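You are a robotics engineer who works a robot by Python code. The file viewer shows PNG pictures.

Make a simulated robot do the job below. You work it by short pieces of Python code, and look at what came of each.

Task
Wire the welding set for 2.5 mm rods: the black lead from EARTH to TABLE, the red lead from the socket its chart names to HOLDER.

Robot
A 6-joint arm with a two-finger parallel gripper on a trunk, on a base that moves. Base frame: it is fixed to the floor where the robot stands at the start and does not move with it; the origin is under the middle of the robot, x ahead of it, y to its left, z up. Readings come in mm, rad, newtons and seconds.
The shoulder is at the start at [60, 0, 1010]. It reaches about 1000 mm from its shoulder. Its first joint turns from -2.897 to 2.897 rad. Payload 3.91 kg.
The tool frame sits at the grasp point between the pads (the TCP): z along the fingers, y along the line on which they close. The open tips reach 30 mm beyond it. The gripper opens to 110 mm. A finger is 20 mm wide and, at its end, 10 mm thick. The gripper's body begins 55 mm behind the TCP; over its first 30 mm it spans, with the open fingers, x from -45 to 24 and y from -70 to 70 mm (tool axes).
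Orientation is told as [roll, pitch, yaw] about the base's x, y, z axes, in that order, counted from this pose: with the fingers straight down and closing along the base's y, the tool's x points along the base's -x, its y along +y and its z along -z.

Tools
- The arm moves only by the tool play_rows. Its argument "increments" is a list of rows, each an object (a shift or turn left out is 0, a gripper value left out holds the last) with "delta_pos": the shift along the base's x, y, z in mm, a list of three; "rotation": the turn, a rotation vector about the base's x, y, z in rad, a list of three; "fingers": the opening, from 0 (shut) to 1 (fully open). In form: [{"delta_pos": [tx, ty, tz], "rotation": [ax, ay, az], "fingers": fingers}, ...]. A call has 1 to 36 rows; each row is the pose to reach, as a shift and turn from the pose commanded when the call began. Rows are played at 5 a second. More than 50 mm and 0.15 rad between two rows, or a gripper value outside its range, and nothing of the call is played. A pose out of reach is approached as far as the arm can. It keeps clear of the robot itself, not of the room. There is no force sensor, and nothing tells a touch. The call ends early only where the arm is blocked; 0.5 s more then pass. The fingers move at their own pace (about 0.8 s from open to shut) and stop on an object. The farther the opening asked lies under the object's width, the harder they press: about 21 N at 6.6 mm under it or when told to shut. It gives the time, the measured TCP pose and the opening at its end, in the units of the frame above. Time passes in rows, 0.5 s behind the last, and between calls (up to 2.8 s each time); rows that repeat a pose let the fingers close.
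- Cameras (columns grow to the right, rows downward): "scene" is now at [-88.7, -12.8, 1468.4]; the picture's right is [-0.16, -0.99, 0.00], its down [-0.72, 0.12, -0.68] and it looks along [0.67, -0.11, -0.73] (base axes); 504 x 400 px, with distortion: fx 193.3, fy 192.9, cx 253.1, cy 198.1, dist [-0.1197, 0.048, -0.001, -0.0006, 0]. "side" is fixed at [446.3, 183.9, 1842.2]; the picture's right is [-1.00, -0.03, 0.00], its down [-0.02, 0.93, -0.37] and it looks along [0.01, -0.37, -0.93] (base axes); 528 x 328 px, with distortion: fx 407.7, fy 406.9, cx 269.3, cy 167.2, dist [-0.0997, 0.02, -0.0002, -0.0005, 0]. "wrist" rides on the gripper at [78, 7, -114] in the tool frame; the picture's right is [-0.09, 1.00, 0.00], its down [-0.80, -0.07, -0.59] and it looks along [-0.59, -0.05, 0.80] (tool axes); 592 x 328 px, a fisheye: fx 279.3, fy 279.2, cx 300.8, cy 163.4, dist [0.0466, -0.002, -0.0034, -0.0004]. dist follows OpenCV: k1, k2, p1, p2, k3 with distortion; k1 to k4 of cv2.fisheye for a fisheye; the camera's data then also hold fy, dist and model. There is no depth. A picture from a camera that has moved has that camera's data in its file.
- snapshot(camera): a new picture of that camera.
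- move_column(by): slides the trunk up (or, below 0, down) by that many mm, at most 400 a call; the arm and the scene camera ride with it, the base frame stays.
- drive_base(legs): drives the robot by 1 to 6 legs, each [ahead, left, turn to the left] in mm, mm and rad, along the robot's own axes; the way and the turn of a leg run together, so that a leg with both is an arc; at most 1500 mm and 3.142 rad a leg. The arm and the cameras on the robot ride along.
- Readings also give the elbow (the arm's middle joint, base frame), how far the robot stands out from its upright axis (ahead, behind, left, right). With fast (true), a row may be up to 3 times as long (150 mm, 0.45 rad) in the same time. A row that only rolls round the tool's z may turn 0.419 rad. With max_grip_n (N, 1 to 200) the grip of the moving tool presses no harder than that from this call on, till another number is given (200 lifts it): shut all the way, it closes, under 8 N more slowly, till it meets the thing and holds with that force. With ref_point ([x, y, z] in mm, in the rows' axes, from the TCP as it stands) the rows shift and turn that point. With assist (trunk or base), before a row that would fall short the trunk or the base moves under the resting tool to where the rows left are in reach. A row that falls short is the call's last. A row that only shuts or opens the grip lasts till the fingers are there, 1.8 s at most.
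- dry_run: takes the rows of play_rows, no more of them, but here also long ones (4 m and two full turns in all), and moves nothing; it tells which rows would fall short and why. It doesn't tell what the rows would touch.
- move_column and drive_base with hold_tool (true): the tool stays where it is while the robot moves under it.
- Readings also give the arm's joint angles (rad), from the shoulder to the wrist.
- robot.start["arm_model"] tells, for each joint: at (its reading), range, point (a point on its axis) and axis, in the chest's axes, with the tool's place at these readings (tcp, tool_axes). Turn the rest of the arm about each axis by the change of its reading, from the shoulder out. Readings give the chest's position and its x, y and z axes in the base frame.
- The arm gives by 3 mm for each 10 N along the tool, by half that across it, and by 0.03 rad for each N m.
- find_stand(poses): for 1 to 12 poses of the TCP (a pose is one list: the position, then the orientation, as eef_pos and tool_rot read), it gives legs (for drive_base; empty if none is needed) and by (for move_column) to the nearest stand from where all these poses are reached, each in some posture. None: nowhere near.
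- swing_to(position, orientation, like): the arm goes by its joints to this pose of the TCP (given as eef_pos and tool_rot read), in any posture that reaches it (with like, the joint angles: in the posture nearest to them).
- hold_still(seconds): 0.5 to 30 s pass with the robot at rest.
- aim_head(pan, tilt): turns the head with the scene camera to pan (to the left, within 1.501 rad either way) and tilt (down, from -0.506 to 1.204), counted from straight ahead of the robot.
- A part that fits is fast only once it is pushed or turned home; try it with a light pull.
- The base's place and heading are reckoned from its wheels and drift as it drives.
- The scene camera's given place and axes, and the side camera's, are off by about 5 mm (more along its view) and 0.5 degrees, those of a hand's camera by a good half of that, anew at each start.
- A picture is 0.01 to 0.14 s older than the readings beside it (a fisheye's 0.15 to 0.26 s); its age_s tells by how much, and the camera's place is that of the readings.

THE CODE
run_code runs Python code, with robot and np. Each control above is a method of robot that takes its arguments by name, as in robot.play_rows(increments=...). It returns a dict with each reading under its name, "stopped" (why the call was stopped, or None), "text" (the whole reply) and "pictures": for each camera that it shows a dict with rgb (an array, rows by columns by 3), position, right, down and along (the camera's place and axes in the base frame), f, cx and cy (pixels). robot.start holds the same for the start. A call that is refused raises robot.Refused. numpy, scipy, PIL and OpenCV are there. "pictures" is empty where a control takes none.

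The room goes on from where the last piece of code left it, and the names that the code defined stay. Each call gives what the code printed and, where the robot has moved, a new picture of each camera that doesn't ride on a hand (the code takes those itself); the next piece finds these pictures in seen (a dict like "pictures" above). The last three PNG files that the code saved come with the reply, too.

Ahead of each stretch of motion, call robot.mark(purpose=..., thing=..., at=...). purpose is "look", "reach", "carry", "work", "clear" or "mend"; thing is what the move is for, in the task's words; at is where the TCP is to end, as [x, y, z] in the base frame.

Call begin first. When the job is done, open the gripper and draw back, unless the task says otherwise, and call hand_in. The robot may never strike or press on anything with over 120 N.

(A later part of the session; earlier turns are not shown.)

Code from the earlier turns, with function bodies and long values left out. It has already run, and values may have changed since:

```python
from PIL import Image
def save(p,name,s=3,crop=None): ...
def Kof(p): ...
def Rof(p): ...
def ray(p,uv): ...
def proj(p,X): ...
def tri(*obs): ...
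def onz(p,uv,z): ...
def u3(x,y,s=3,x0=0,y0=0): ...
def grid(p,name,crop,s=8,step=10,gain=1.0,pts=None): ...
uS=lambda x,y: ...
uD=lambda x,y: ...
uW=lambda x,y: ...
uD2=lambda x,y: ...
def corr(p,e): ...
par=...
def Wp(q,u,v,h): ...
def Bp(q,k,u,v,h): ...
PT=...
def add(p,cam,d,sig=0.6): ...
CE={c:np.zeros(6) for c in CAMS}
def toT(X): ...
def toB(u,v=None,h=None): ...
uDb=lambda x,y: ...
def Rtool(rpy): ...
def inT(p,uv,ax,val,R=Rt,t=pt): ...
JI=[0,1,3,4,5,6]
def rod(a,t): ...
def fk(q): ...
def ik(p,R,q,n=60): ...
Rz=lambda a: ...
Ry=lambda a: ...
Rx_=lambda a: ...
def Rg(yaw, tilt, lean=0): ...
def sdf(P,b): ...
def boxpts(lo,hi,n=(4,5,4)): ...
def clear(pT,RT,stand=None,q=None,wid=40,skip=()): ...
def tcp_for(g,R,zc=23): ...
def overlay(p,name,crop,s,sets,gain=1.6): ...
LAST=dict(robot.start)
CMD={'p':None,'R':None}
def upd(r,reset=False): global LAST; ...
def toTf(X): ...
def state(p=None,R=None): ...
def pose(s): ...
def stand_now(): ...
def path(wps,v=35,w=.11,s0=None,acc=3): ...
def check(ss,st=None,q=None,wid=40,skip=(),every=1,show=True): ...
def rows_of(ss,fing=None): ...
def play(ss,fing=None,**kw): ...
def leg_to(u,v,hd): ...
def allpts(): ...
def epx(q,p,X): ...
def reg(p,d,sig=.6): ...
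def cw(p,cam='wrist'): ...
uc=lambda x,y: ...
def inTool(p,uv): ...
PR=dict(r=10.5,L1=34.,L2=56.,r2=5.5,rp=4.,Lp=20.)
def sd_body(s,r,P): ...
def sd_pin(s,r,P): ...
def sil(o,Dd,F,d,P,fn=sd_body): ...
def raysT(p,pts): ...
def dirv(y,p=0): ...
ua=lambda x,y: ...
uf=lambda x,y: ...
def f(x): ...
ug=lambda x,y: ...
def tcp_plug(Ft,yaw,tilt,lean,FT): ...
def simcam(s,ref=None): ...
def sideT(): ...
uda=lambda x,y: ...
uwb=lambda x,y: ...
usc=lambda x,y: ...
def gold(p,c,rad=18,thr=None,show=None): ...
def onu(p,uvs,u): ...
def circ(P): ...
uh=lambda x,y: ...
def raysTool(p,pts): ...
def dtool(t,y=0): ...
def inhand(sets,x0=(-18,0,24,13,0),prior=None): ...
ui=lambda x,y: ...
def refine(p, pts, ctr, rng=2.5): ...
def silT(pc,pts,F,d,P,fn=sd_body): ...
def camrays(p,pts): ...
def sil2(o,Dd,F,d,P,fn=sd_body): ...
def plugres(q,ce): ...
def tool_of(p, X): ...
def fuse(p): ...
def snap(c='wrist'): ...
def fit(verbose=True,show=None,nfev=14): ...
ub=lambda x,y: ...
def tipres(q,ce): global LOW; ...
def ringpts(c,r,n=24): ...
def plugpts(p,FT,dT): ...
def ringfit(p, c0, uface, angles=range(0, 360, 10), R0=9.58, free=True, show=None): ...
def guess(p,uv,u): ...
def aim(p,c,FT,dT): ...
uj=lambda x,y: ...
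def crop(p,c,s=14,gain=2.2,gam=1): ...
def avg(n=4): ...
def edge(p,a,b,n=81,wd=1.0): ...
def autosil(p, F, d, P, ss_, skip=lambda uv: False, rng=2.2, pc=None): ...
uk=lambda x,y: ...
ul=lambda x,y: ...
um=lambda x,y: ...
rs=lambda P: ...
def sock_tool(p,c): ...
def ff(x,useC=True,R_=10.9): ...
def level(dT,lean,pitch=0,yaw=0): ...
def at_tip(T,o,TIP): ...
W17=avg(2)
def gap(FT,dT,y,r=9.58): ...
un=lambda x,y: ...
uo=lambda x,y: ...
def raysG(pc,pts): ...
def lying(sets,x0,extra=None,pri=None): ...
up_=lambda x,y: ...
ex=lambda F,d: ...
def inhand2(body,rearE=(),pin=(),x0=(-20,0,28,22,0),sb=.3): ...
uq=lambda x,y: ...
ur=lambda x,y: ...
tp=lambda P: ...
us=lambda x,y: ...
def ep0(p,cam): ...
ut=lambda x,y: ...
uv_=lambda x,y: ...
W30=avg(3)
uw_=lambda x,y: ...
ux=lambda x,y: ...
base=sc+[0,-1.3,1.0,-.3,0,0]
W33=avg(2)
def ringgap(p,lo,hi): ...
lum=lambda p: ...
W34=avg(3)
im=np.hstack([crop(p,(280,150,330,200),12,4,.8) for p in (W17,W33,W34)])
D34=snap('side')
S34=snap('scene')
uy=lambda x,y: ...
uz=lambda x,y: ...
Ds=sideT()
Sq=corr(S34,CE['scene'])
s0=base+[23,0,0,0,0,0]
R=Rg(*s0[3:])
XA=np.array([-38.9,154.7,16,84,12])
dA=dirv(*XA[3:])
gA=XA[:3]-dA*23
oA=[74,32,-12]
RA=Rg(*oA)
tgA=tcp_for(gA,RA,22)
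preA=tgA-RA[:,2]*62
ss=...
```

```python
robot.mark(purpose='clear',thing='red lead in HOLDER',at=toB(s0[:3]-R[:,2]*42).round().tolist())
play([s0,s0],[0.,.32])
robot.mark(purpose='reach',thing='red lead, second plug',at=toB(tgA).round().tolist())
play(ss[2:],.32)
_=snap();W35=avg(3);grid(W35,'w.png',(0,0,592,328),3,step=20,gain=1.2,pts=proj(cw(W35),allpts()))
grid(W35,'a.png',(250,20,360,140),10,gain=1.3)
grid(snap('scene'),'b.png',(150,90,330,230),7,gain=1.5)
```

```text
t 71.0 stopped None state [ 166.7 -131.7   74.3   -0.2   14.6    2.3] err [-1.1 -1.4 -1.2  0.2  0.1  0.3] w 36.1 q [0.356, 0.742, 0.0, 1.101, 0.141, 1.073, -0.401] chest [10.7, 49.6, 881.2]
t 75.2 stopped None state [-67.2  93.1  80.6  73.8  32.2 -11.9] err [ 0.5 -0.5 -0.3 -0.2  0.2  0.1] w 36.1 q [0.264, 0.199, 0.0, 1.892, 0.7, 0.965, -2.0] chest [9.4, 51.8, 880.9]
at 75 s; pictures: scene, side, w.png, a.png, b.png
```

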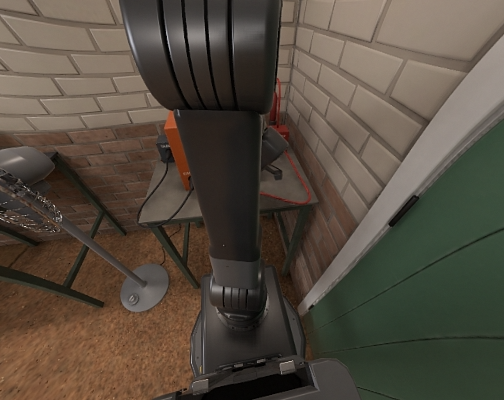

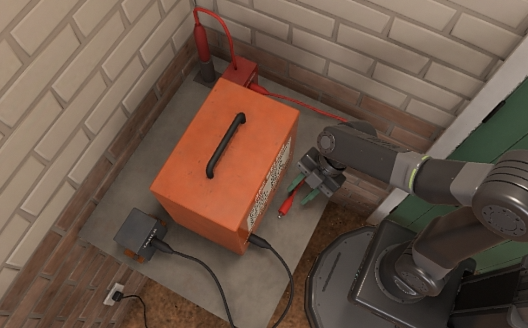

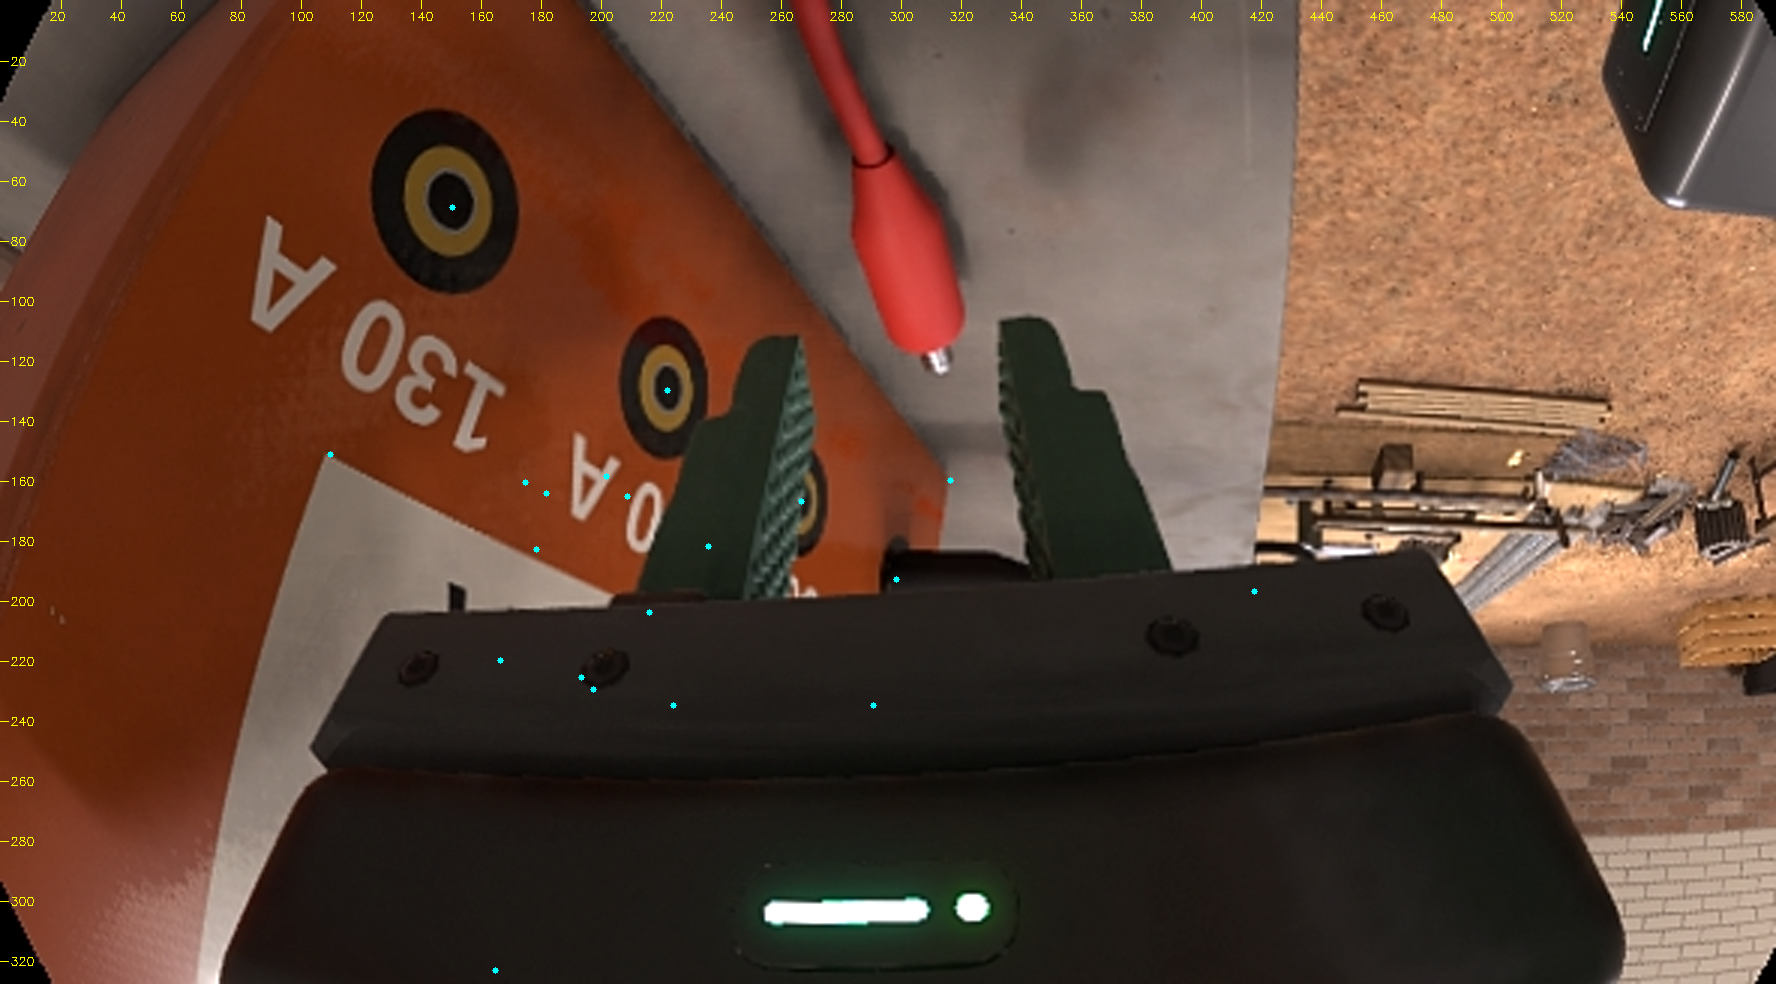

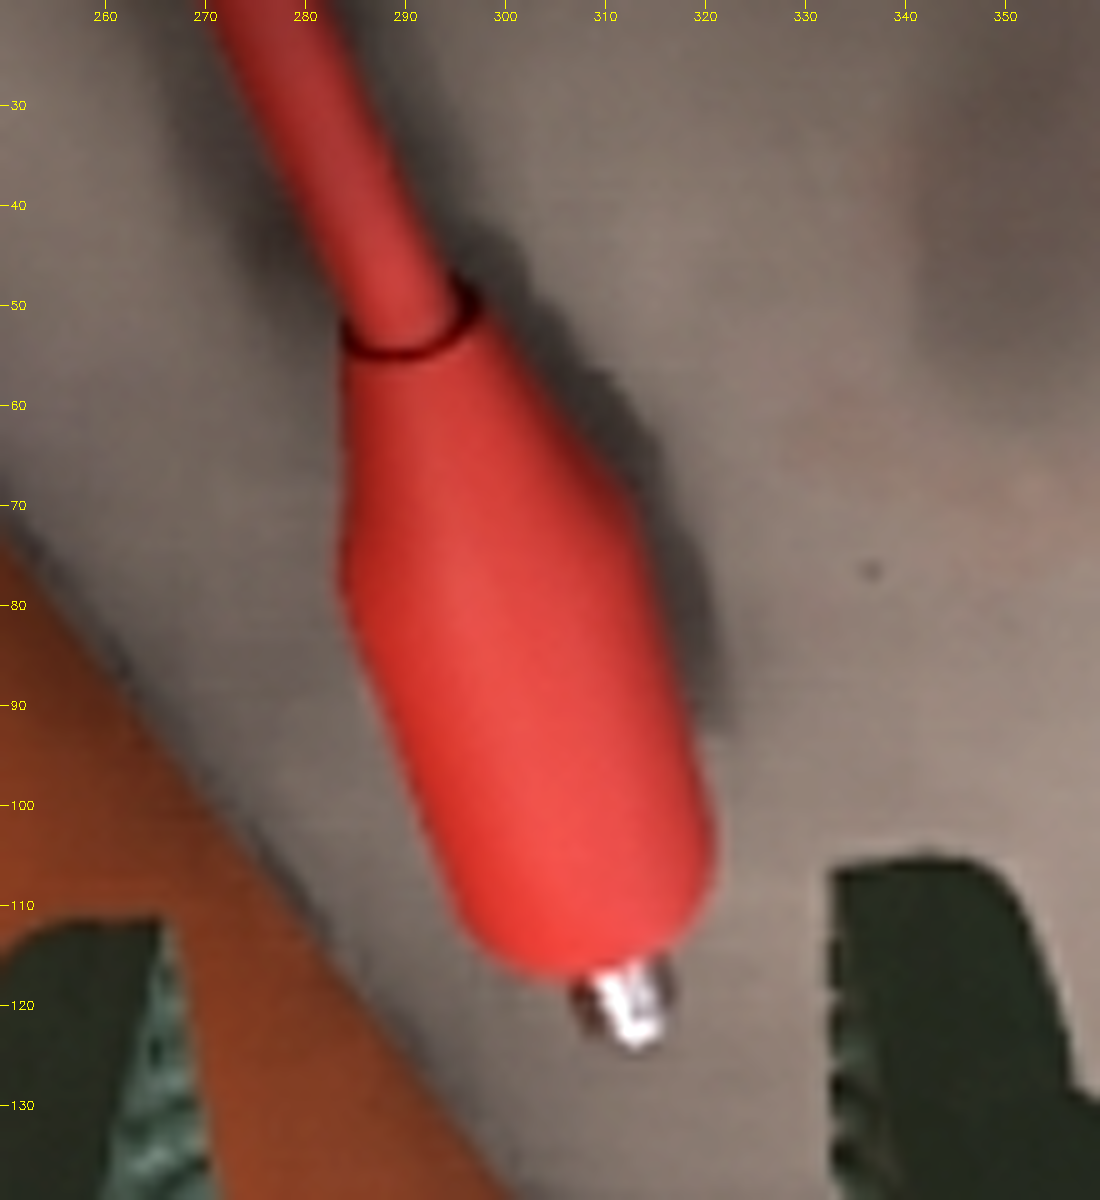

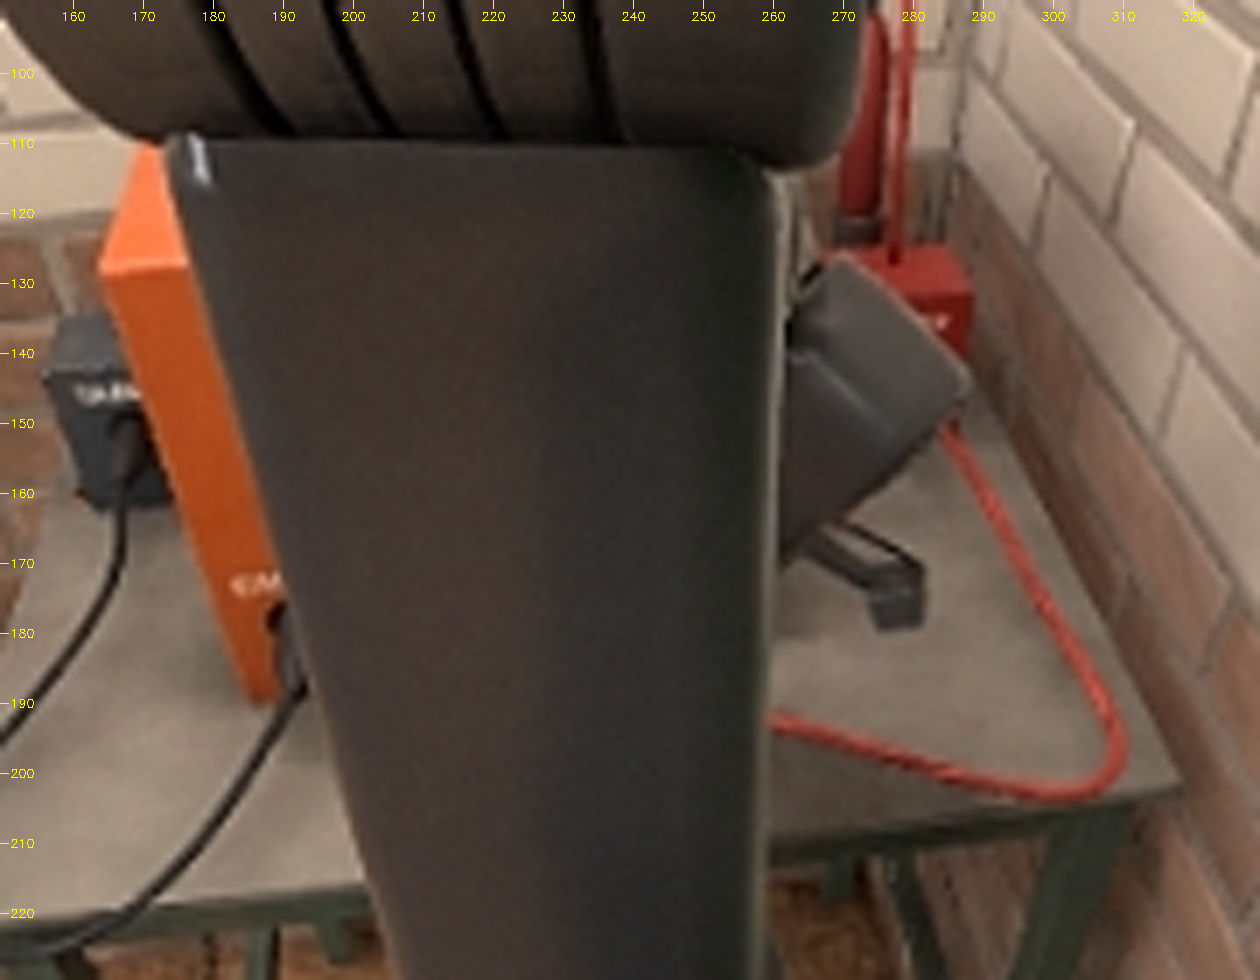

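```python
d={}
for k,uv in (('s130',(149,66.5)),('s90',(221.3,128.7))):
    c=ringfit(W35,guess(W35,uv,0),-.3,free=False);d[k]=proj(cw(W35),toB(c))
reg(W35,d,.4);reg(W35,dict(cRb=u3(326,456)),.8)
fit(show=['ox','oy','zt','th','hs','v90','v130'])
ua_=lambda x,y:u3(x,y,10,250,20)
bA3=[ua_(*a) for a in [(340,335),(343,450),(338,580),(380,690),(425,820),(460,910),(500,960),(560,980),(620,968),(680,935),(712,885),(718,840),(690,720),(660,600),(634,505),(570,425),(487,305)]]
pA3=[ua_(*a) for a in [(572,995),(590,1035),(630,1051),(665,1035),(676,990)]]
Ds=sideT()
XA=lying([(cw(W35),bA3,.4,0),(cw(W35),pA3,.6,1),(Ds,[uy(*a) for a in [(255,500),(290,445),(325,395),(332,550),(375,490),(408,435)]],2,0)],XA,lambda F,d:np.r_[(proj(cw(W35),toB(F-d*PR['L2']))-ua_(410,315))/.7,((F-d*PR['L1'])[2]-9.3)/1.])
dA=dirv(*XA[3:]);gA=XA[:3]-dA*23
for oA in ([74,32,-12],[74,34,-11],[72,34,-10]):
  for zc in (21,22.5):
    RA=Rg(*oA);tgA=tcp_for(gA,RA,zc);dd=RA.T@dA
    print(oA,zc,'F',(RA.T@(XA[:3]-tgA)).round(1),'tilt,yaw in hand',np.degrees(np.arcsin(dd[[2,1]])).round(1),'low',(np.array([[x,y,27.6] for x in(-10,10) for y in(-25,25)])@RA.T+tgA)[:,2].min().round(1),{k:x for k,x in clear(tgA,RA,stand_now(),LAST['joint angles'],32)[2].items() if x[0]<35})
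```

```text
ring [-0.3  40.35 56.89] 36 rms 0.07 px [149.5  66.5]
ring [ -0.3  108.77  56.95] 36 rms 0.16 px [221.9 128.8]
{'ox': (383.9, 0.9), 'oy': (-262.0, 1.1), 'zt': (803.5, 1.1), 'th': (-0.43, 0.003), 'hs': (57.3, 0.8), 'v130': (40.9, 1.0), 'v90': (109.1, 1.0)}
[-0.2191  0.5903  0.5441 -0.0038  0.0012  0.0002] [0.3749 0.7595 0.9128 0.0017 0.0019 0.0017]
rms 0.6631882994696024
19 side tFR [-1.5 -0.7]
42 wrist tFL [ 0.3 -1.9]
F,yaw,pitch [-40.7 153.8  15.5  85.5  10.7] sd [0.4 0.9 0.6 0.5 0.8] rms 0.52 shoulder [-43.4 121.    9.3] rear [-45.1  99.5   5.2]
[74, 32, -12] 21 F [-21.5   3.5  28.4] tilt,yaw in hand [18.8  8.8] low -4.6 {'body': (10, 'welder'), 'fing': (14, 'welder')}
[74, 32, -12] 22.5 F [-21.5   3.5  29.9] tilt,yaw in hand [18.8  8.8] low -3.4 {'body': (10, 'welder'), 'fing': (14, 'welder')}
[74, 34, -11] 21 F [-21.2   3.6  29.2] tilt,yaw in hand [20.9  9. ] low -4.4 {'body': (9, 'welder'), 'fing': (14, 'welder'), 'fore': (31, 'welder')}
[74, 34, -11] 22.5 F [-21.2   3.6  30.7] tilt,yaw in hand [20.9  9. ] low -3.2 {'body': (10, 'welder'), 'fing': (14, 'welder'), 'fore': (32, 'welder')}
[72, 34, -10] 21 F [-21.1   4.4  29.1] tilt,yaw in hand [20.5 11.1] low -4.0 {'body': (9, 'welder'), 'fing': (14, 'welder'), 'fore': (32, 'welder')}
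[72, 34, -10] 22.5 F [-21.1   4.4  30.6] tilt,yaw in hand [20.5 11.1] low -2.8 {'body': (9, 'welder'), 'fing': (14, 'welder'), 'fore': (33, 'welder')}
at 75 s; pictures: none, as the robot has not moved
```

```python
print(state(), state(CMD['p'],CMD['R']))
_=snap(); p=avg(4)
from PIL import Image
Image.fromarray(np.clip(p['rgb'],0,255).astype(np.uint8)).resize((1184,656),Image.LANCZOS).save('w.png')
```

```text
[-67.25349244  93.46615695  80.85097792  73.78490436  32.16297655 -11.85184979] [-67.80026397  93.97086556  81.15068557  74.02820494  32.         -12.        ]
at 75 s; pictures: w.png
```

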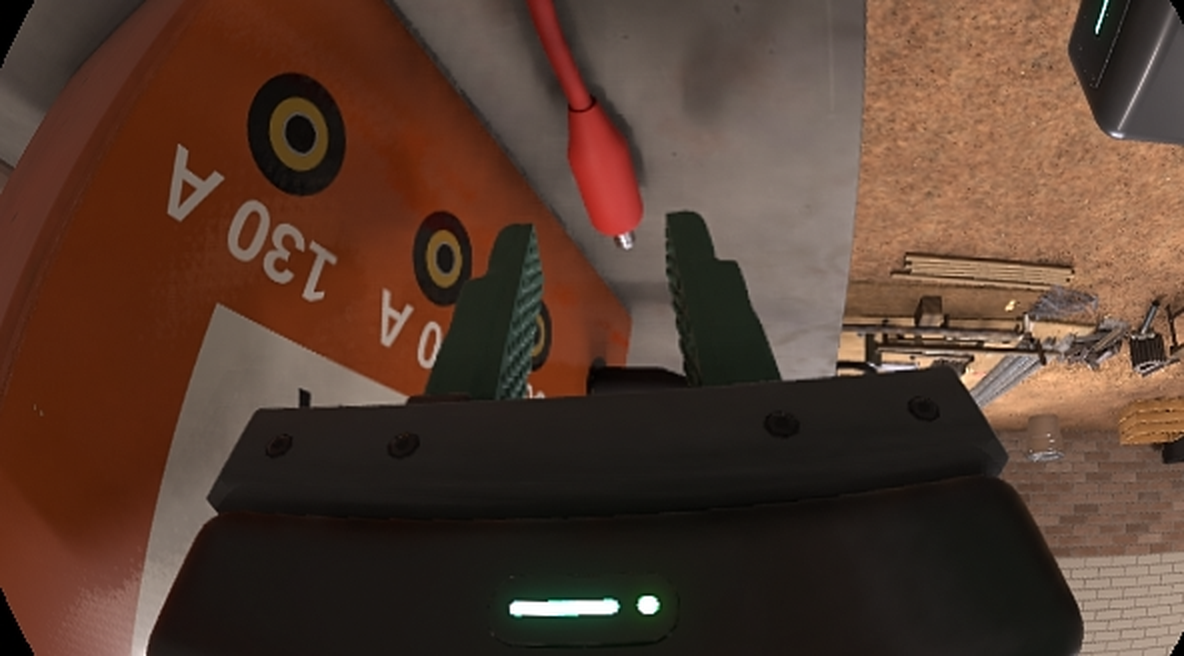

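```python
print(XA)
dA=dirv(*XA[3:])
def fcorners(s,wid):
    R=Rg(*s[3:]);out=[]
    for sy in (-1,1):
        for x in (-10,10):
            for y in (wid/2,wid/2+10):
                out.append(s[:3]+R@np.array([x,sy*y,27.6]))
    return np.array(out)
for oA in ([74,32,-12],[74,32,-10],[75,32,-9],[73,33,-10],[76,32,-10]):
  for back in (21,23):
    for zc in (22.5,23.5):
        gA=XA[:3]-dA*back
        s=np.r_[tcp_for(gA,Rg(*oA),zc),oA]
        R=Rg(*oA);dT_=R.T@dA;F_=R.T@(XA[:3]-s[:3])
        q,e,o=clear(s[:3],R,stand_now(),np.array(LAST['joint angles']),33,())
        print(oA,back,zc,'low',fcorners(s,33)[:,2].min().round(1),fcorners(s,21)[:,2].min().round(1),'F',F_.round(1),'tilt',np.degrees(np.arctan2(dT_[2],-dT_[0])).round(1),'mis',np.degrees(np.arcsin(dT_[1])).round(1),{k:x for k,x in o.items() if x[0]<25})
```

```text
[-40.74059443 153.84538214  15.4775447   85.45006324  10.6729039 ]
[74, 32, -12] 21 22.5 low -3.3 -2.1 F [-19.6   3.2  29.3] tilt 19.0 mis 8.8 {'body': (10, 'welder'), 'fing': (14, 'welder')}
[74, 32, -12] 21 23.5 low -2.5 -1.3 F [-19.6   3.2  30.3] tilt 19.0 mis 8.8 {'body': (11, 'welder'), 'fing': (14, 'welder')}
[74, 32, -12] 23 22.5 low -3.7 -2.5 F [-21.5   3.5  29.9] tilt 19.0 mis 8.8 {'body': (10, 'welder'), 'fing': (14, 'welder')}
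[74, 32, -12] 23 23.5 low -2.9 -1.6 F [-21.5   3.5  30.9] tilt 19.0 mis 8.8 {'body': (11, 'welder'), 'fing': (14, 'welder')}
[74, 32, -10] 21 22.5 low -2.5 -1.4 F [-19.6   3.4  29.4] tilt 19.3 mis 9.2 {'body': (7, 'welder'), 'fing': (14, 'welder')}
[74, 32, -10] 21 23.5 low -1.7 -0.6 F [-19.6   3.4  30.4] tilt 19.3 mis 9.2 {'body': (8, 'welder'), 'fing': (14, 'welder')}
[74, 32, -10] 23 22.5 low -2.9 -1.8 F [-21.4   3.7  30. ] tilt 19.3 mis 9.2 {'body': (8, 'welder'), 'fing': (14, 'welder')}
[74, 32, -10] 23 23.5 low -2.0 -1.0 F [-21.4   3.7  31. ] tilt 19.3 mis 9.2 {'body': (8, 'welder'), 'fing': (14, 'welder')}
[75, 32, -9] 21 22.5 low -2.1 -1.1 F [-19.6   3.1  29.5] tilt 19.7 mis 8.5 {'body': (5, 'welder'), 'fing': (14, 'welder')}
[75, 32, -9] 21 23.5 low -1.2 -0.3 F [-19.6   3.1  30.5] tilt 19.7 mis 8.5 {'body': (6, 'welder'), 'fing': (14, 'welder')}
[75, 32, -9] 23 22.5 low -2.4 -1.5 F [-21.4   3.4  30.2] tilt 19.7 mis 8.5 {'body': (6, 'welder'), 'fing': (14, 'welder')}
[75, 32, -9] 23 23.5 low -1.6 -0.7 F [-21.4   3.4  31.2] tilt 19.7 mis 8.5 {'body': (6, 'welder'), 'fing': (14, 'welder')}
[73, 33, -10] 21 22.5 low -2.6 -1.5 F [-19.4   3.7  29.6] tilt 20.1 mis 10.2 {'body': (8, 'welder'), 'fing': (14, 'welder')}
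[73, 33, -10] 21 23.5 low -1.8 -0.7 F [-19.4   3.7  30.6] tilt 20.1 mis 10.2 {'body': (9, 'welder'), 'fing': (14, 'welder')}
[73, 33, -10] 23 22.5 low -3.0 -1.9 F [-21.3   4.1  30.3] tilt 20.1 mis 10.2 {'body': (8, 'welder'), 'fing': (14, 'welder')}
[73, 33, -10] 23 23.5 low -2.1 -1.1 F [-21.3   4.1  31.3] tilt 20.1 mis 10.2 {'body': (9, 'welder'), 'fing': (14, 'welder')}
[76, 32, -10] 21 22.5 low -2.5 -1.4 F [-19.6   2.7  29.5] tilt 19.8 mis 7.3 {'body': (6, 'welder'), 'fing': (14, 'welder')}
[76, 32, -10] 21 23.5 low -1.7 -0.6 F [-19.6   2.7  30.5] tilt 19.8 mis 7.3 {'body': (7, 'welder'), 'fing': (14, 'welder')}
[76, 32, -10] 23 22.5 low -2.9 -1.8 F [-21.5   2.9  30.2] tilt 19.8 mis 7.3 {'body': (6, 'welder'), 'fing': (14, 'welder')}
[76, 32, -10] 23 23.5 low -2.0 -1.0 F [-21.5   2.9  31.2] tilt 19.8 mis 7.3 {'body': (7, 'welder'), 'fing': (14, 'welder')}
at 75 s; pictures: none, as the robot has not moved
```

```python
oA=[74,32,-11.5];gA=XA[:3]-dA*21.5
sg=np.r_[tcp_for(gA,Rg(*oA),23.7),oA]
print(sg, fcorners(sg,36)[:,2].min())
ss=path([sg],v=14,acc=3)
check(ss,wid=36,every=2)
robot.mark(purpose='reach',thing='red lead, second plug',at=toB(sg[:3]).round(0).tolist())
r=play(ss,.32)
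_=snap();p=avg(4)
s=state(p['tcp'],p['Rt']);R=Rg(*s[3:]);FT0=R.T@(XA[:3]-s[:3]);dT0=R.T@dA
print(FT0,dT0)
grid(p,'w.png',(220,40,400,200),6,gain=1.3)
```

```text
[-49.73021152 121.81582734  31.19095557  74.          32.         -11.5       ] -2.520398912636722
0 [-67.  96.  78.  74.  32. -12.] [ 0.26  0.21  1.89  0.7   0.96 -2.01]  {'body': (27, 'welder'), 'fing': (30, 'welder')}
2 [-61. 105.  61.  74.  32. -12.] [ 0.23  0.25  1.9   0.73  0.9  -2.02]  {'body': (21, 'welder'), 'fing': (24, 'welder')}
4 [-53. 116.  41.  74.  32. -12.] [ 0.2   0.3   1.91  0.76  0.84 -2.05]  {'body': (14, 'welder'), 'fing': (16, 'welder')}
6 [-50. 122.  31.  74.  32. -12.] [ 0.18  0.33  1.92  0.78  0.81 -2.06]  {'body': (10, 'welder'), 'fing': (13, 'welder')}
min {'body': (10, 'welder', 6), 'cam': (52, 'table', 6), 'neck': (51, 'welder', 6), 'fing': (13, 'welder', 6), 'fore': (35, 'welder', 6), 'wrist': (40, 'welder', 6)}
t 76.8 stopped None state [-49.8 121.9  30.7  73.9  32.1 -11.2] err [-0.1  0.1 -0.5 -0.1  0.1  0.3] w 35.6 q [0.18, 0.323, 0.0, 1.92, 0.782, 0.812, -2.058] chest [9.4, 51.7, 881.0]
[-20.08132239   3.35841754  30.5479293 ] [-0.93242455  0.1577547   0.32511216]
at 77 s; pictures: scene, side, w.png
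```

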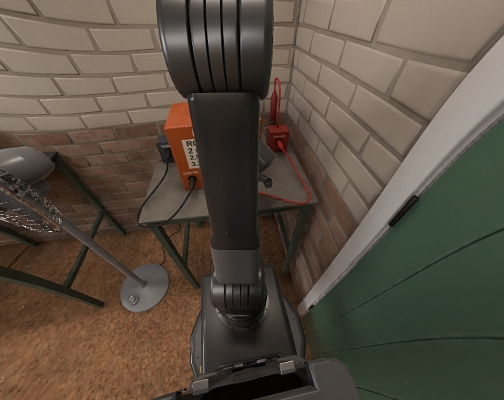

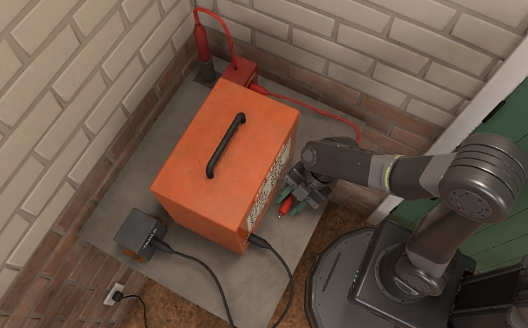

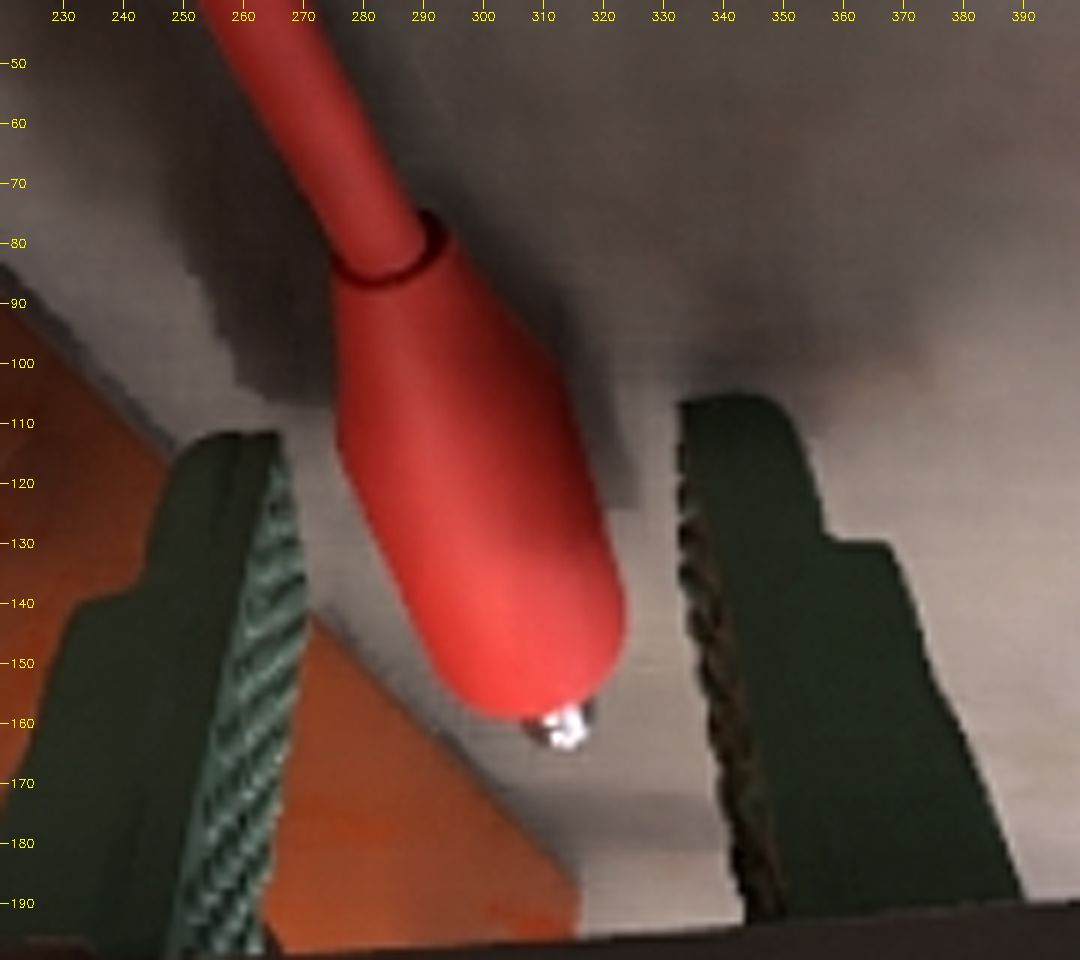

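```python
U=lambda L:[u3(x,y,6,220,40) for x,y in L]
body=U([(333,300),(335,380),(338,445),(360,510),(395,590),(435,675),(470,706),(510,718),(590,695),(618,650),(626,605),(610,530),(585,440),(560,368),(520,320),(480,272)])
rear=U([(345,275),(375,289),(415,278),(443,250),(447,232),(430,210)])
pin=U([(530,735),(565,750),(592,725)])
F_,d_=inhand2(body,rear,pin,x0=(-20,3,30,19,9))
print(d_)
```

```text
in hand [-18.2   2.8  32.2  22.3   8. ] sd [0.7 0.2 1.  0.6 0.3] rms 0.8 tip [-33.1   5.1  38.3] shoulder [12.5 -1.8 19.6]
[-0.91627224  0.13945031  0.37549806]
at 77 s; pictures: none, as the robot has not moved
```

```python
s0=state(CMD['p'],CMD['R']);s1=s0.copy();s1[:3]+=Rg(*s0[3:])[:,2]*1.0
r=play([s0,s0,s1,s1,s1],0.)
_=snap();p=avg(4)
grid(p,'w.png',(220,40,400,200),6,gain=1.3)
```

```text
t 78.6 stopped None state [-49.7 122.6  30.8  74.   32.  -11.3] err [-0.3  0.4  0.4 -0.   0.   0.2] w 20.6 q [0.18, 0.325, 0.0, 1.922, 0.785, 0.812, -2.061] chest [9.3, 51.9, 880.9]
at 79 s; pictures: scene, side, w.png
```

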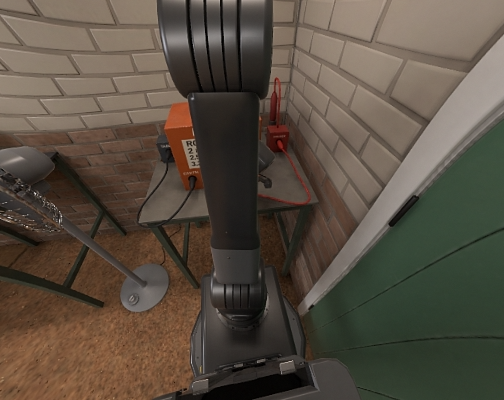

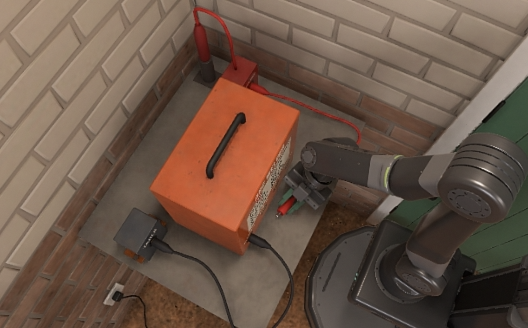

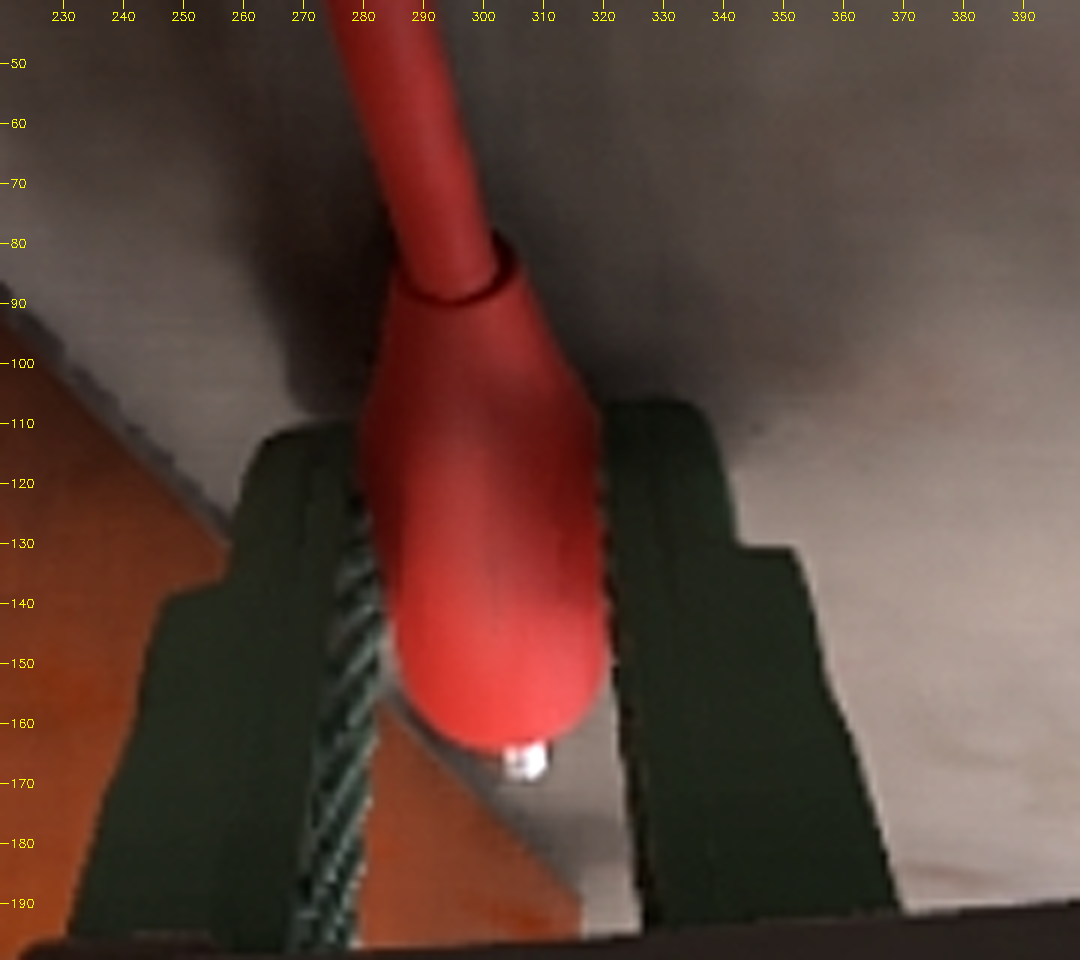

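```python
body=U([(388,305),(376,365),(364,420),(360,460),(392,630),(400,675),(425,720),(460,743),(495,749),(565,731),(595,695),(608,650),(600,420),(572,372),(545,318)])
rear=U([(400,285),(420,303),(452,308),(490,298),(515,270),(512,245)])
pin=U([(502,765),(525,782),(549,762)])
FT,dT=inhand2(body,rear,pin,x0=(-20,0,31,21,0))
TIP=FT+dT*PR['Lp']
S90=toTf(PT['s90'](par));print(S90)
for lean in (0,-5,5):
    o=level(dT,lean);
    for du in (-9,0,16.3):
        s=at_tip(S90+[du,0,0],o,TIP)
        q,e,c=clear(s[:3],Rg(*s[3:]),stand_now(),np.array(LAST['joint angles']),21,())
        print(lean,du,s.round(1),q.round(2),round(e,1),{k:x for k,x in c.items() if x[0]<35})
```

```text
in hand [-19.7   0.2  29.2  22.2  -0.1] sd [0.8 0.2 1.1 0.6 0.2] rms 0.99 tip [-34.8   0.1  35.4] shoulder [11.3  0.3 16.5]
[ -0.3        109.0795535   57.29871069]
0 -9 [-54.9 108.8  76.9   0.1  22.2   0. ] [-0.16  0.13  0.    2.07 -0.11  0.57  0.24] 0.0 {'fing': (34, 'welder')}
0 0 [-45.9 108.8  76.9   0.1  22.2   0. ] [-0.16  0.15  0.    2.04 -0.11  0.57  0.24] 0.0 {'body': (29, 'welder'), 'fing': (25, 'welder')}
0 16.3 [-29.6 108.8  76.9   0.1  22.2   0. ] [-0.15  0.18  0.    2.   -0.1   0.58  0.22] 0.0 {'body': (12, 'welder'), 'fing': (9, 'welder')}
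-5 -9 [-54.9 110.5  76.8   0.1  22.2  -5. ] [-0.22  0.13  0.    2.1  -0.3   0.57  0.43] 0.0 {'fing': (34, 'welder')}
-5 0 [-45.9 110.5  76.8   0.1  22.2  -5. ] [-0.21  0.15  0.    2.08 -0.3   0.57  0.42] 0.0 {'body': (29, 'welder'), 'fing': (25, 'welder')}
-5 16.3 [-29.6 110.5  76.8   0.1  22.2  -5. ] [-0.2   0.19  0.    2.04 -0.29  0.57  0.4 ] 0.0 {'body': (12, 'welder'), 'fing': (9, 'welder')}
5 -9 [-54.9 107.1  76.8   0.1  22.2   5. ] [-0.1   0.13  0.    2.03  0.08  0.59  0.06] 0.0 {'fing': (34, 'welder')}
5 0 [-45.9 107.1  76.8   0.1  22.2   5. ] [-0.1   0.15  0.    2.01  0.08  0.59  0.05] 0.0 {'body': (29, 'welder'), 'fing': (25, 'welder')}
5 16.3 [-29.6 107.1  76.8   0.1  22.2   5. ] [-0.09  0.18  0.    1.97  0.08  0.6   0.04] 0.0 {'body': (12, 'welder'), 'fing': (9, 'welder')}
at 79 s; pictures: none, as the robot has not moved
```

```python
o=level(dT,0);sp=at_tip(S90+[-10,0,0],o,TIP)
s0=state(CMD['p'],CMD['R'])
w1=[-58,120,50,70,31,-11];w2=[-72,113,72,42,27,-7];w3=[-70,109.5,77,10,23,-1.5]
ss=path([w1,w2,w3,sp],v=14,w=.11,acc=3)
print(len(ss));check(ss,wid=21)
for s in ss:
    R=Rg(*s[3:]);print((s[:3]+R@TIP).round(0),(s[:3]+R@(FT-dT*55.5)).round(0))
```

```text
15
0 [-51. 122.  35.  73.  32. -11.] [ 0.17  0.31  1.92  0.77  0.81 -2.04]  {'body': (12, 'welder'), 'fing': (21, 'welder')}
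1 [-55. 121.  43.  72.  31. -11.] [ 0.17  0.28  1.93  0.75  0.81 -1.98]  {'body': (15, 'welder'), 'fing': (24, 'welder')}
2 [-61. 119.  55.  67.  31. -11.] [ 0.15  0.22  1.95  0.7   0.78 -1.84]  {'body': (22, 'welder'), 'fing': (29, 'welder')}
3 [-65. 117.  61.  61.  30. -10.] [ 0.12  0.18  1.97  0.64  0.74 -1.66]  {'body': (28, 'welder'), 'fing': (33, 'welder')}
4 [-69. 116.  66.  55.  29.  -9.] [ 0.08  0.15  2.    0.58  0.69 -1.48]  {'body': (34, 'welder')}
5 [-71. 114.  69.  49.  28.  -8.] [ 0.05  0.12  2.02  0.5   0.65 -1.29]  {}
6 [-72. 113.  72.  43.  27.  -7.] [ 0.01  0.1   2.04  0.42  0.61 -1.08]  {}
7 [-72. 112.  73.  37.  26.  -6.] [-0.03  0.09  2.05  0.32  0.59 -0.87]  {}
8 [-72. 111.  75.  31.  25.  -5.] [-0.06  0.08  2.06  0.23  0.57 -0.66]  {}
9 [-71. 111.  76.  25.  25.  -4.] [-0.09  0.08  2.07  0.15  0.56 -0.46]  {}
10 [-71. 110.  77.  19.  24.  -3.] [-0.12  0.08  2.08  0.07  0.56 -0.27]  {}
11 [-70. 110.  77.  12.  23.  -2.] [-0.14  0.08  2.09  0.    0.56 -0.09]  {}
12 [-67. 109.  77.   6.  23.  -1.] [-0.15  0.09  2.09 -0.06  0.57  0.08]  {}
13 [-60. 109.  77.   2.  22.  -0.] [-0.16  0.11  2.07 -0.1   0.57  0.19]  {}
14 [-56. 109.  77.   0.  22.   0.] [-0.16  0.12  2.07 -0.11  0.57  0.24]  {}
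min {'body': (12, 'welder', 0), 'cam': (56, 'table', 0), 'neck': (53, 'welder', 0), 'fing': (21, 'welder', 0), 'fore': (37, 'welder', 0), 'wrist': (43, 'welder', 0)}
[-35. 167.  23.] [-53.  99.  11.]
[-38. 166.  31.] [-58.  98.  20.]
[-40. 162.  42.] [-66.  96.  32.]
[-40. 158.  48.] [-73.  95.  39.]
[-40. 153.  52.] [-80.  94.  44.]
[-38. 149.  55.] [-85.  94.  48.]
[-36. 144.  56.] [-88.  95.  50.]
[-33. 139.  57.] [-91.  96.  52.]
[-31. 134.  58.] [-93.  97.  54.]
[-29. 129.  58.] [-94.  99.  55.]
[-27. 124.  58.] [-95. 101.  56.]
[-25. 119.  58.] [-95. 104.  57.]
[-21. 114.  58.] [-93. 106.  57.]
[-14. 111.  57.] [-86. 108.  57.]
[-10. 109.  57.] [-82. 109.  57.]
at 79 s; pictures: none, as the robot has not moved
```

```python
robot.mark(purpose='carry',thing='red lead, second plug, to the 90 A socket',at=toB(sp[:3]).round(0).tolist())
r=play(ss,0.)
_=snap();p=avg(4)
grid(p,'w.png',(220,60,400,220),6,gain=1.3)
Image.fromarray(p['rgb'].astype(np.uint8)).resize((1184,656),Image.LANCZOS).save('w2.png')
```

```text
t 82.0 stopped None state [-56.  109.1  74.9   0.1  22.2   0.2] err [-0.1  0.2 -2.   0.   0.   0.2] w 20.6 q [-0.168, 0.122, 0.0, 2.073, -0.108, 0.564, 0.243] chest [9.4, 52.0, 880.9]
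at 82 s; pictures: scene, side, w.png, w2.png
```

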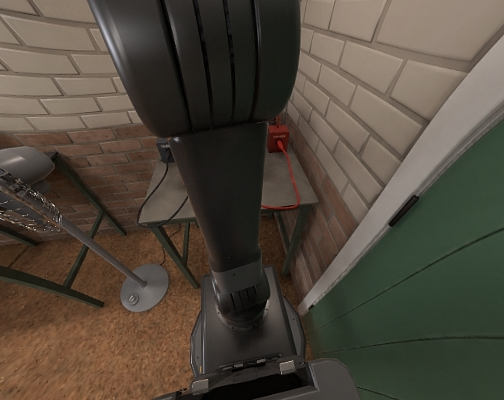

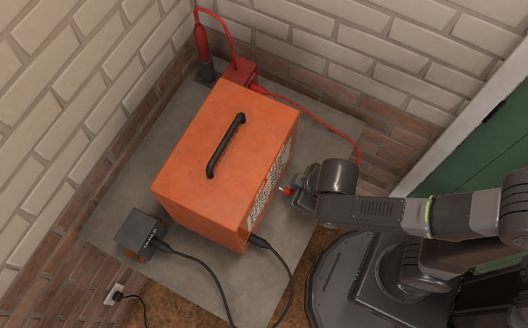

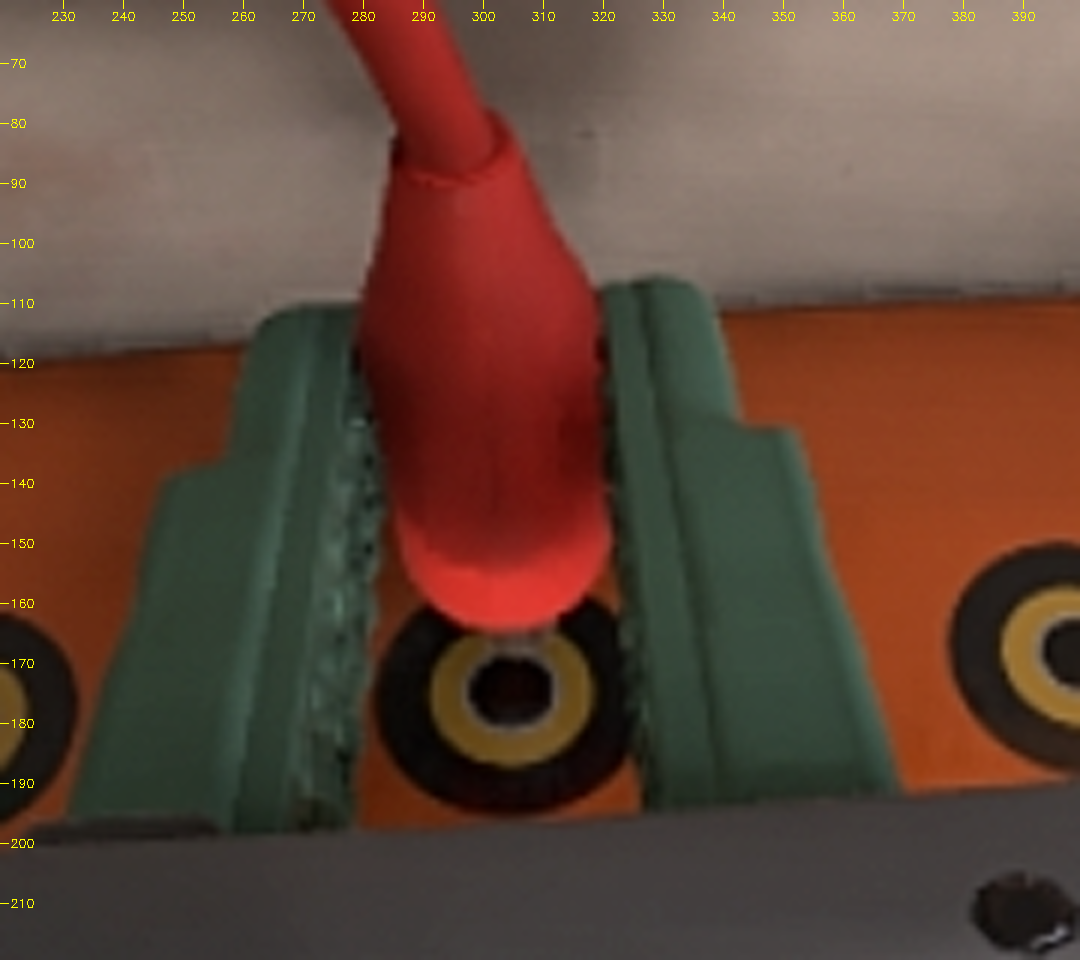

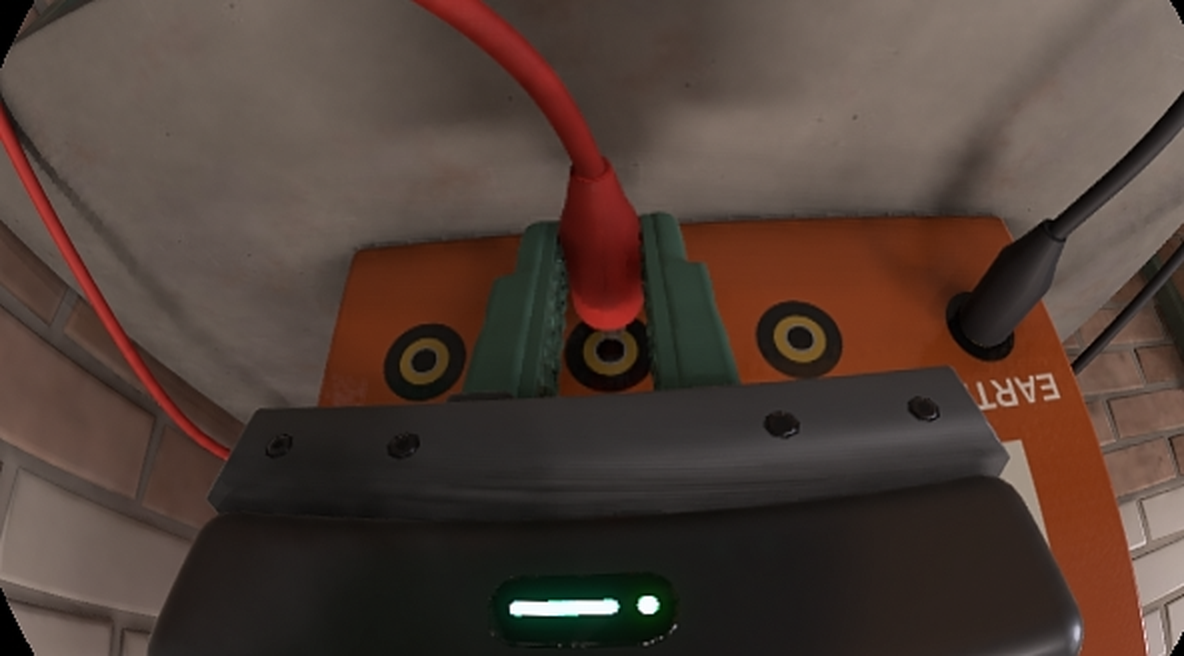

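```python
U=lambda L:[u3(x,y,6,220,60) for x,y in L]
body=U([(388,185),(376,245),(364,300),(360,340),(393,505),(401,555),(425,596),(460,622),(497,631),(535,628),(570,611),(598,578),(611,535),(601,300),(572,250),(545,198)])
rear=U([(393,160),(412,182),(450,189),(490,176),(514,148),(508,122)])
pin=U([(525,657)])
FT2,dT2=inhand2(body,rear,(),x0=(-20,0,29,22,0))
c0=guess(p,U([(512,692)])[0],-.3)
for fr in (False,True):
    c=ringfit(p,c0,-.3,free=fr)
    aim(p,c,FT,dT);aim(p,c,FT2,dT2)
for uv in [(425/2,361/2),(799/2,338/2)]:
    for fr in (False,True): ringfit(p,guess(p,uv,-.3),-.3,free=fr)
c=ringfit(p,c0,-.3,free=False)
grid(p,'w.png',(270,130,340,200),14,gain=1.5,pts=plugpts(p,FT,dT))
```

```text
in hand [-19.3   0.4  28.5  22.6   0.2] sd [0.9 0.2 1.1 0.7 0.3] rms 0.5 tip [-34.3   0.5  34.8] shoulder [11.7  0.3 15.7]
ring [ -0.3  108.6   57.44] 30 rms 0.15 px [304.6 174.8]
tip [-10.9 110.   54.9] socket - tip [10.6 -1.4  2.5] plug yaw,pitch [ 0.  -0.1]
tip [-11.6 110.4  55.3] socket - tip [11.3 -1.8  2.2] plug yaw,pitch [ 0.3 -0.4]
ring [  1.22 108.55  56.64] 30 rms 0.15 px [304.7 174.9]
tip [-10.9 110.   54.9] socket - tip [12.1 -1.5  1.7] plug yaw,pitch [ 0.  -0.1]
tip [-11.6 110.4  55.3] socket - tip [12.8 -1.8  1.4] plug yaw,pitch [ 0.3 -0.4]
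ring [-0.3  40.31 56.59] 36 rms 0.13 px [211.6 180. ]
ring [-0.6  40.43 56.76] 36 rms 0.12 px [211.6 180. ]
ring [ -0.3  176.21  58.27] 36 rms 0.12 px [399.5 168.8]
ring [  1.53 176.85  57.28] 36 rms 0.12 px [399.5 168.8]
ring [ -0.3  108.6   57.44] 30 rms 0.15 px [304.6 174.8]
at 82 s; pictures: w.png
```

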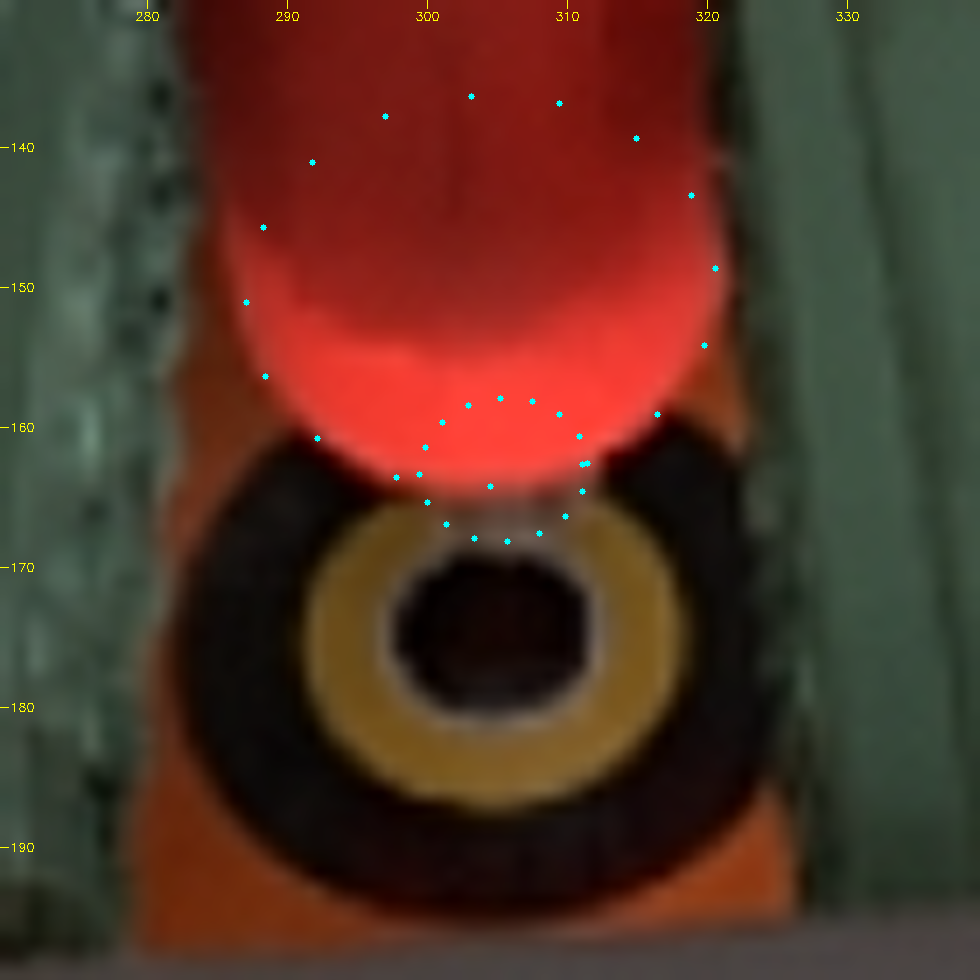

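```python
robot.mark(purpose='work',thing='red lead, push its plug into the 90 A socket',at=toB(at_tip(S90+[16,0,0],o,TIP)[:3]).round(0).tolist())
sc=state(CMD['p'],CMD['R']);base=sc+[0,-1.5,2.0,0,0,0]
ss=[sc+[2.5,-1.,1.4,0,0,0],base+[5.5,0,0,0,0,0],base+[8,0,0,0,0,0]]
r=play(ss,0.)
_=snap();p=avg(4)
c=ringfit(p,c,-.3,free=False);aim(p,c,FT,dT);aim(p,c,FT2,dT2)
c_=ringfit(p,c,-.3,free=True);aim(p,c_,FT,dT)
grid(p,'w.png',(270,130,340,200),14,gain=1.5,pts=plugpts(p,FT,dT))
```

```text
t 82.8 stopped None state [-48.3 107.3  78.7   0.2  22.3   0.2] err [-0.4 -0.  -0.2  0.   0.1  0.2] w 20.6 q [-0.157, 0.134, 0.0, 2.049, -0.099, 0.576, 0.223] chest [9.4, 52.1, 880.9]
ring [ -0.3  110.74  58.88] 27 rms 0.16 px [308.8 166.5]
tip [ -3.4 108.7  58.4] socket - tip [3.1 2.  0.5] plug yaw,pitch [0.  0.1]
tip [ -4.1 109.1  58.7] socket - tip [3.8 1.7 0.1] plug yaw,pitch [ 0.4 -0.3]
ring [  2.23 110.73  57.51] 27 rms 0.14 px [308.9 166.7]
tip [ -3.4 108.7  58.4] socket - tip [ 5.6  2.  -0.9] plug yaw,pitch [0.  0.1]
at 83 s; pictures: scene, side, w.png
```

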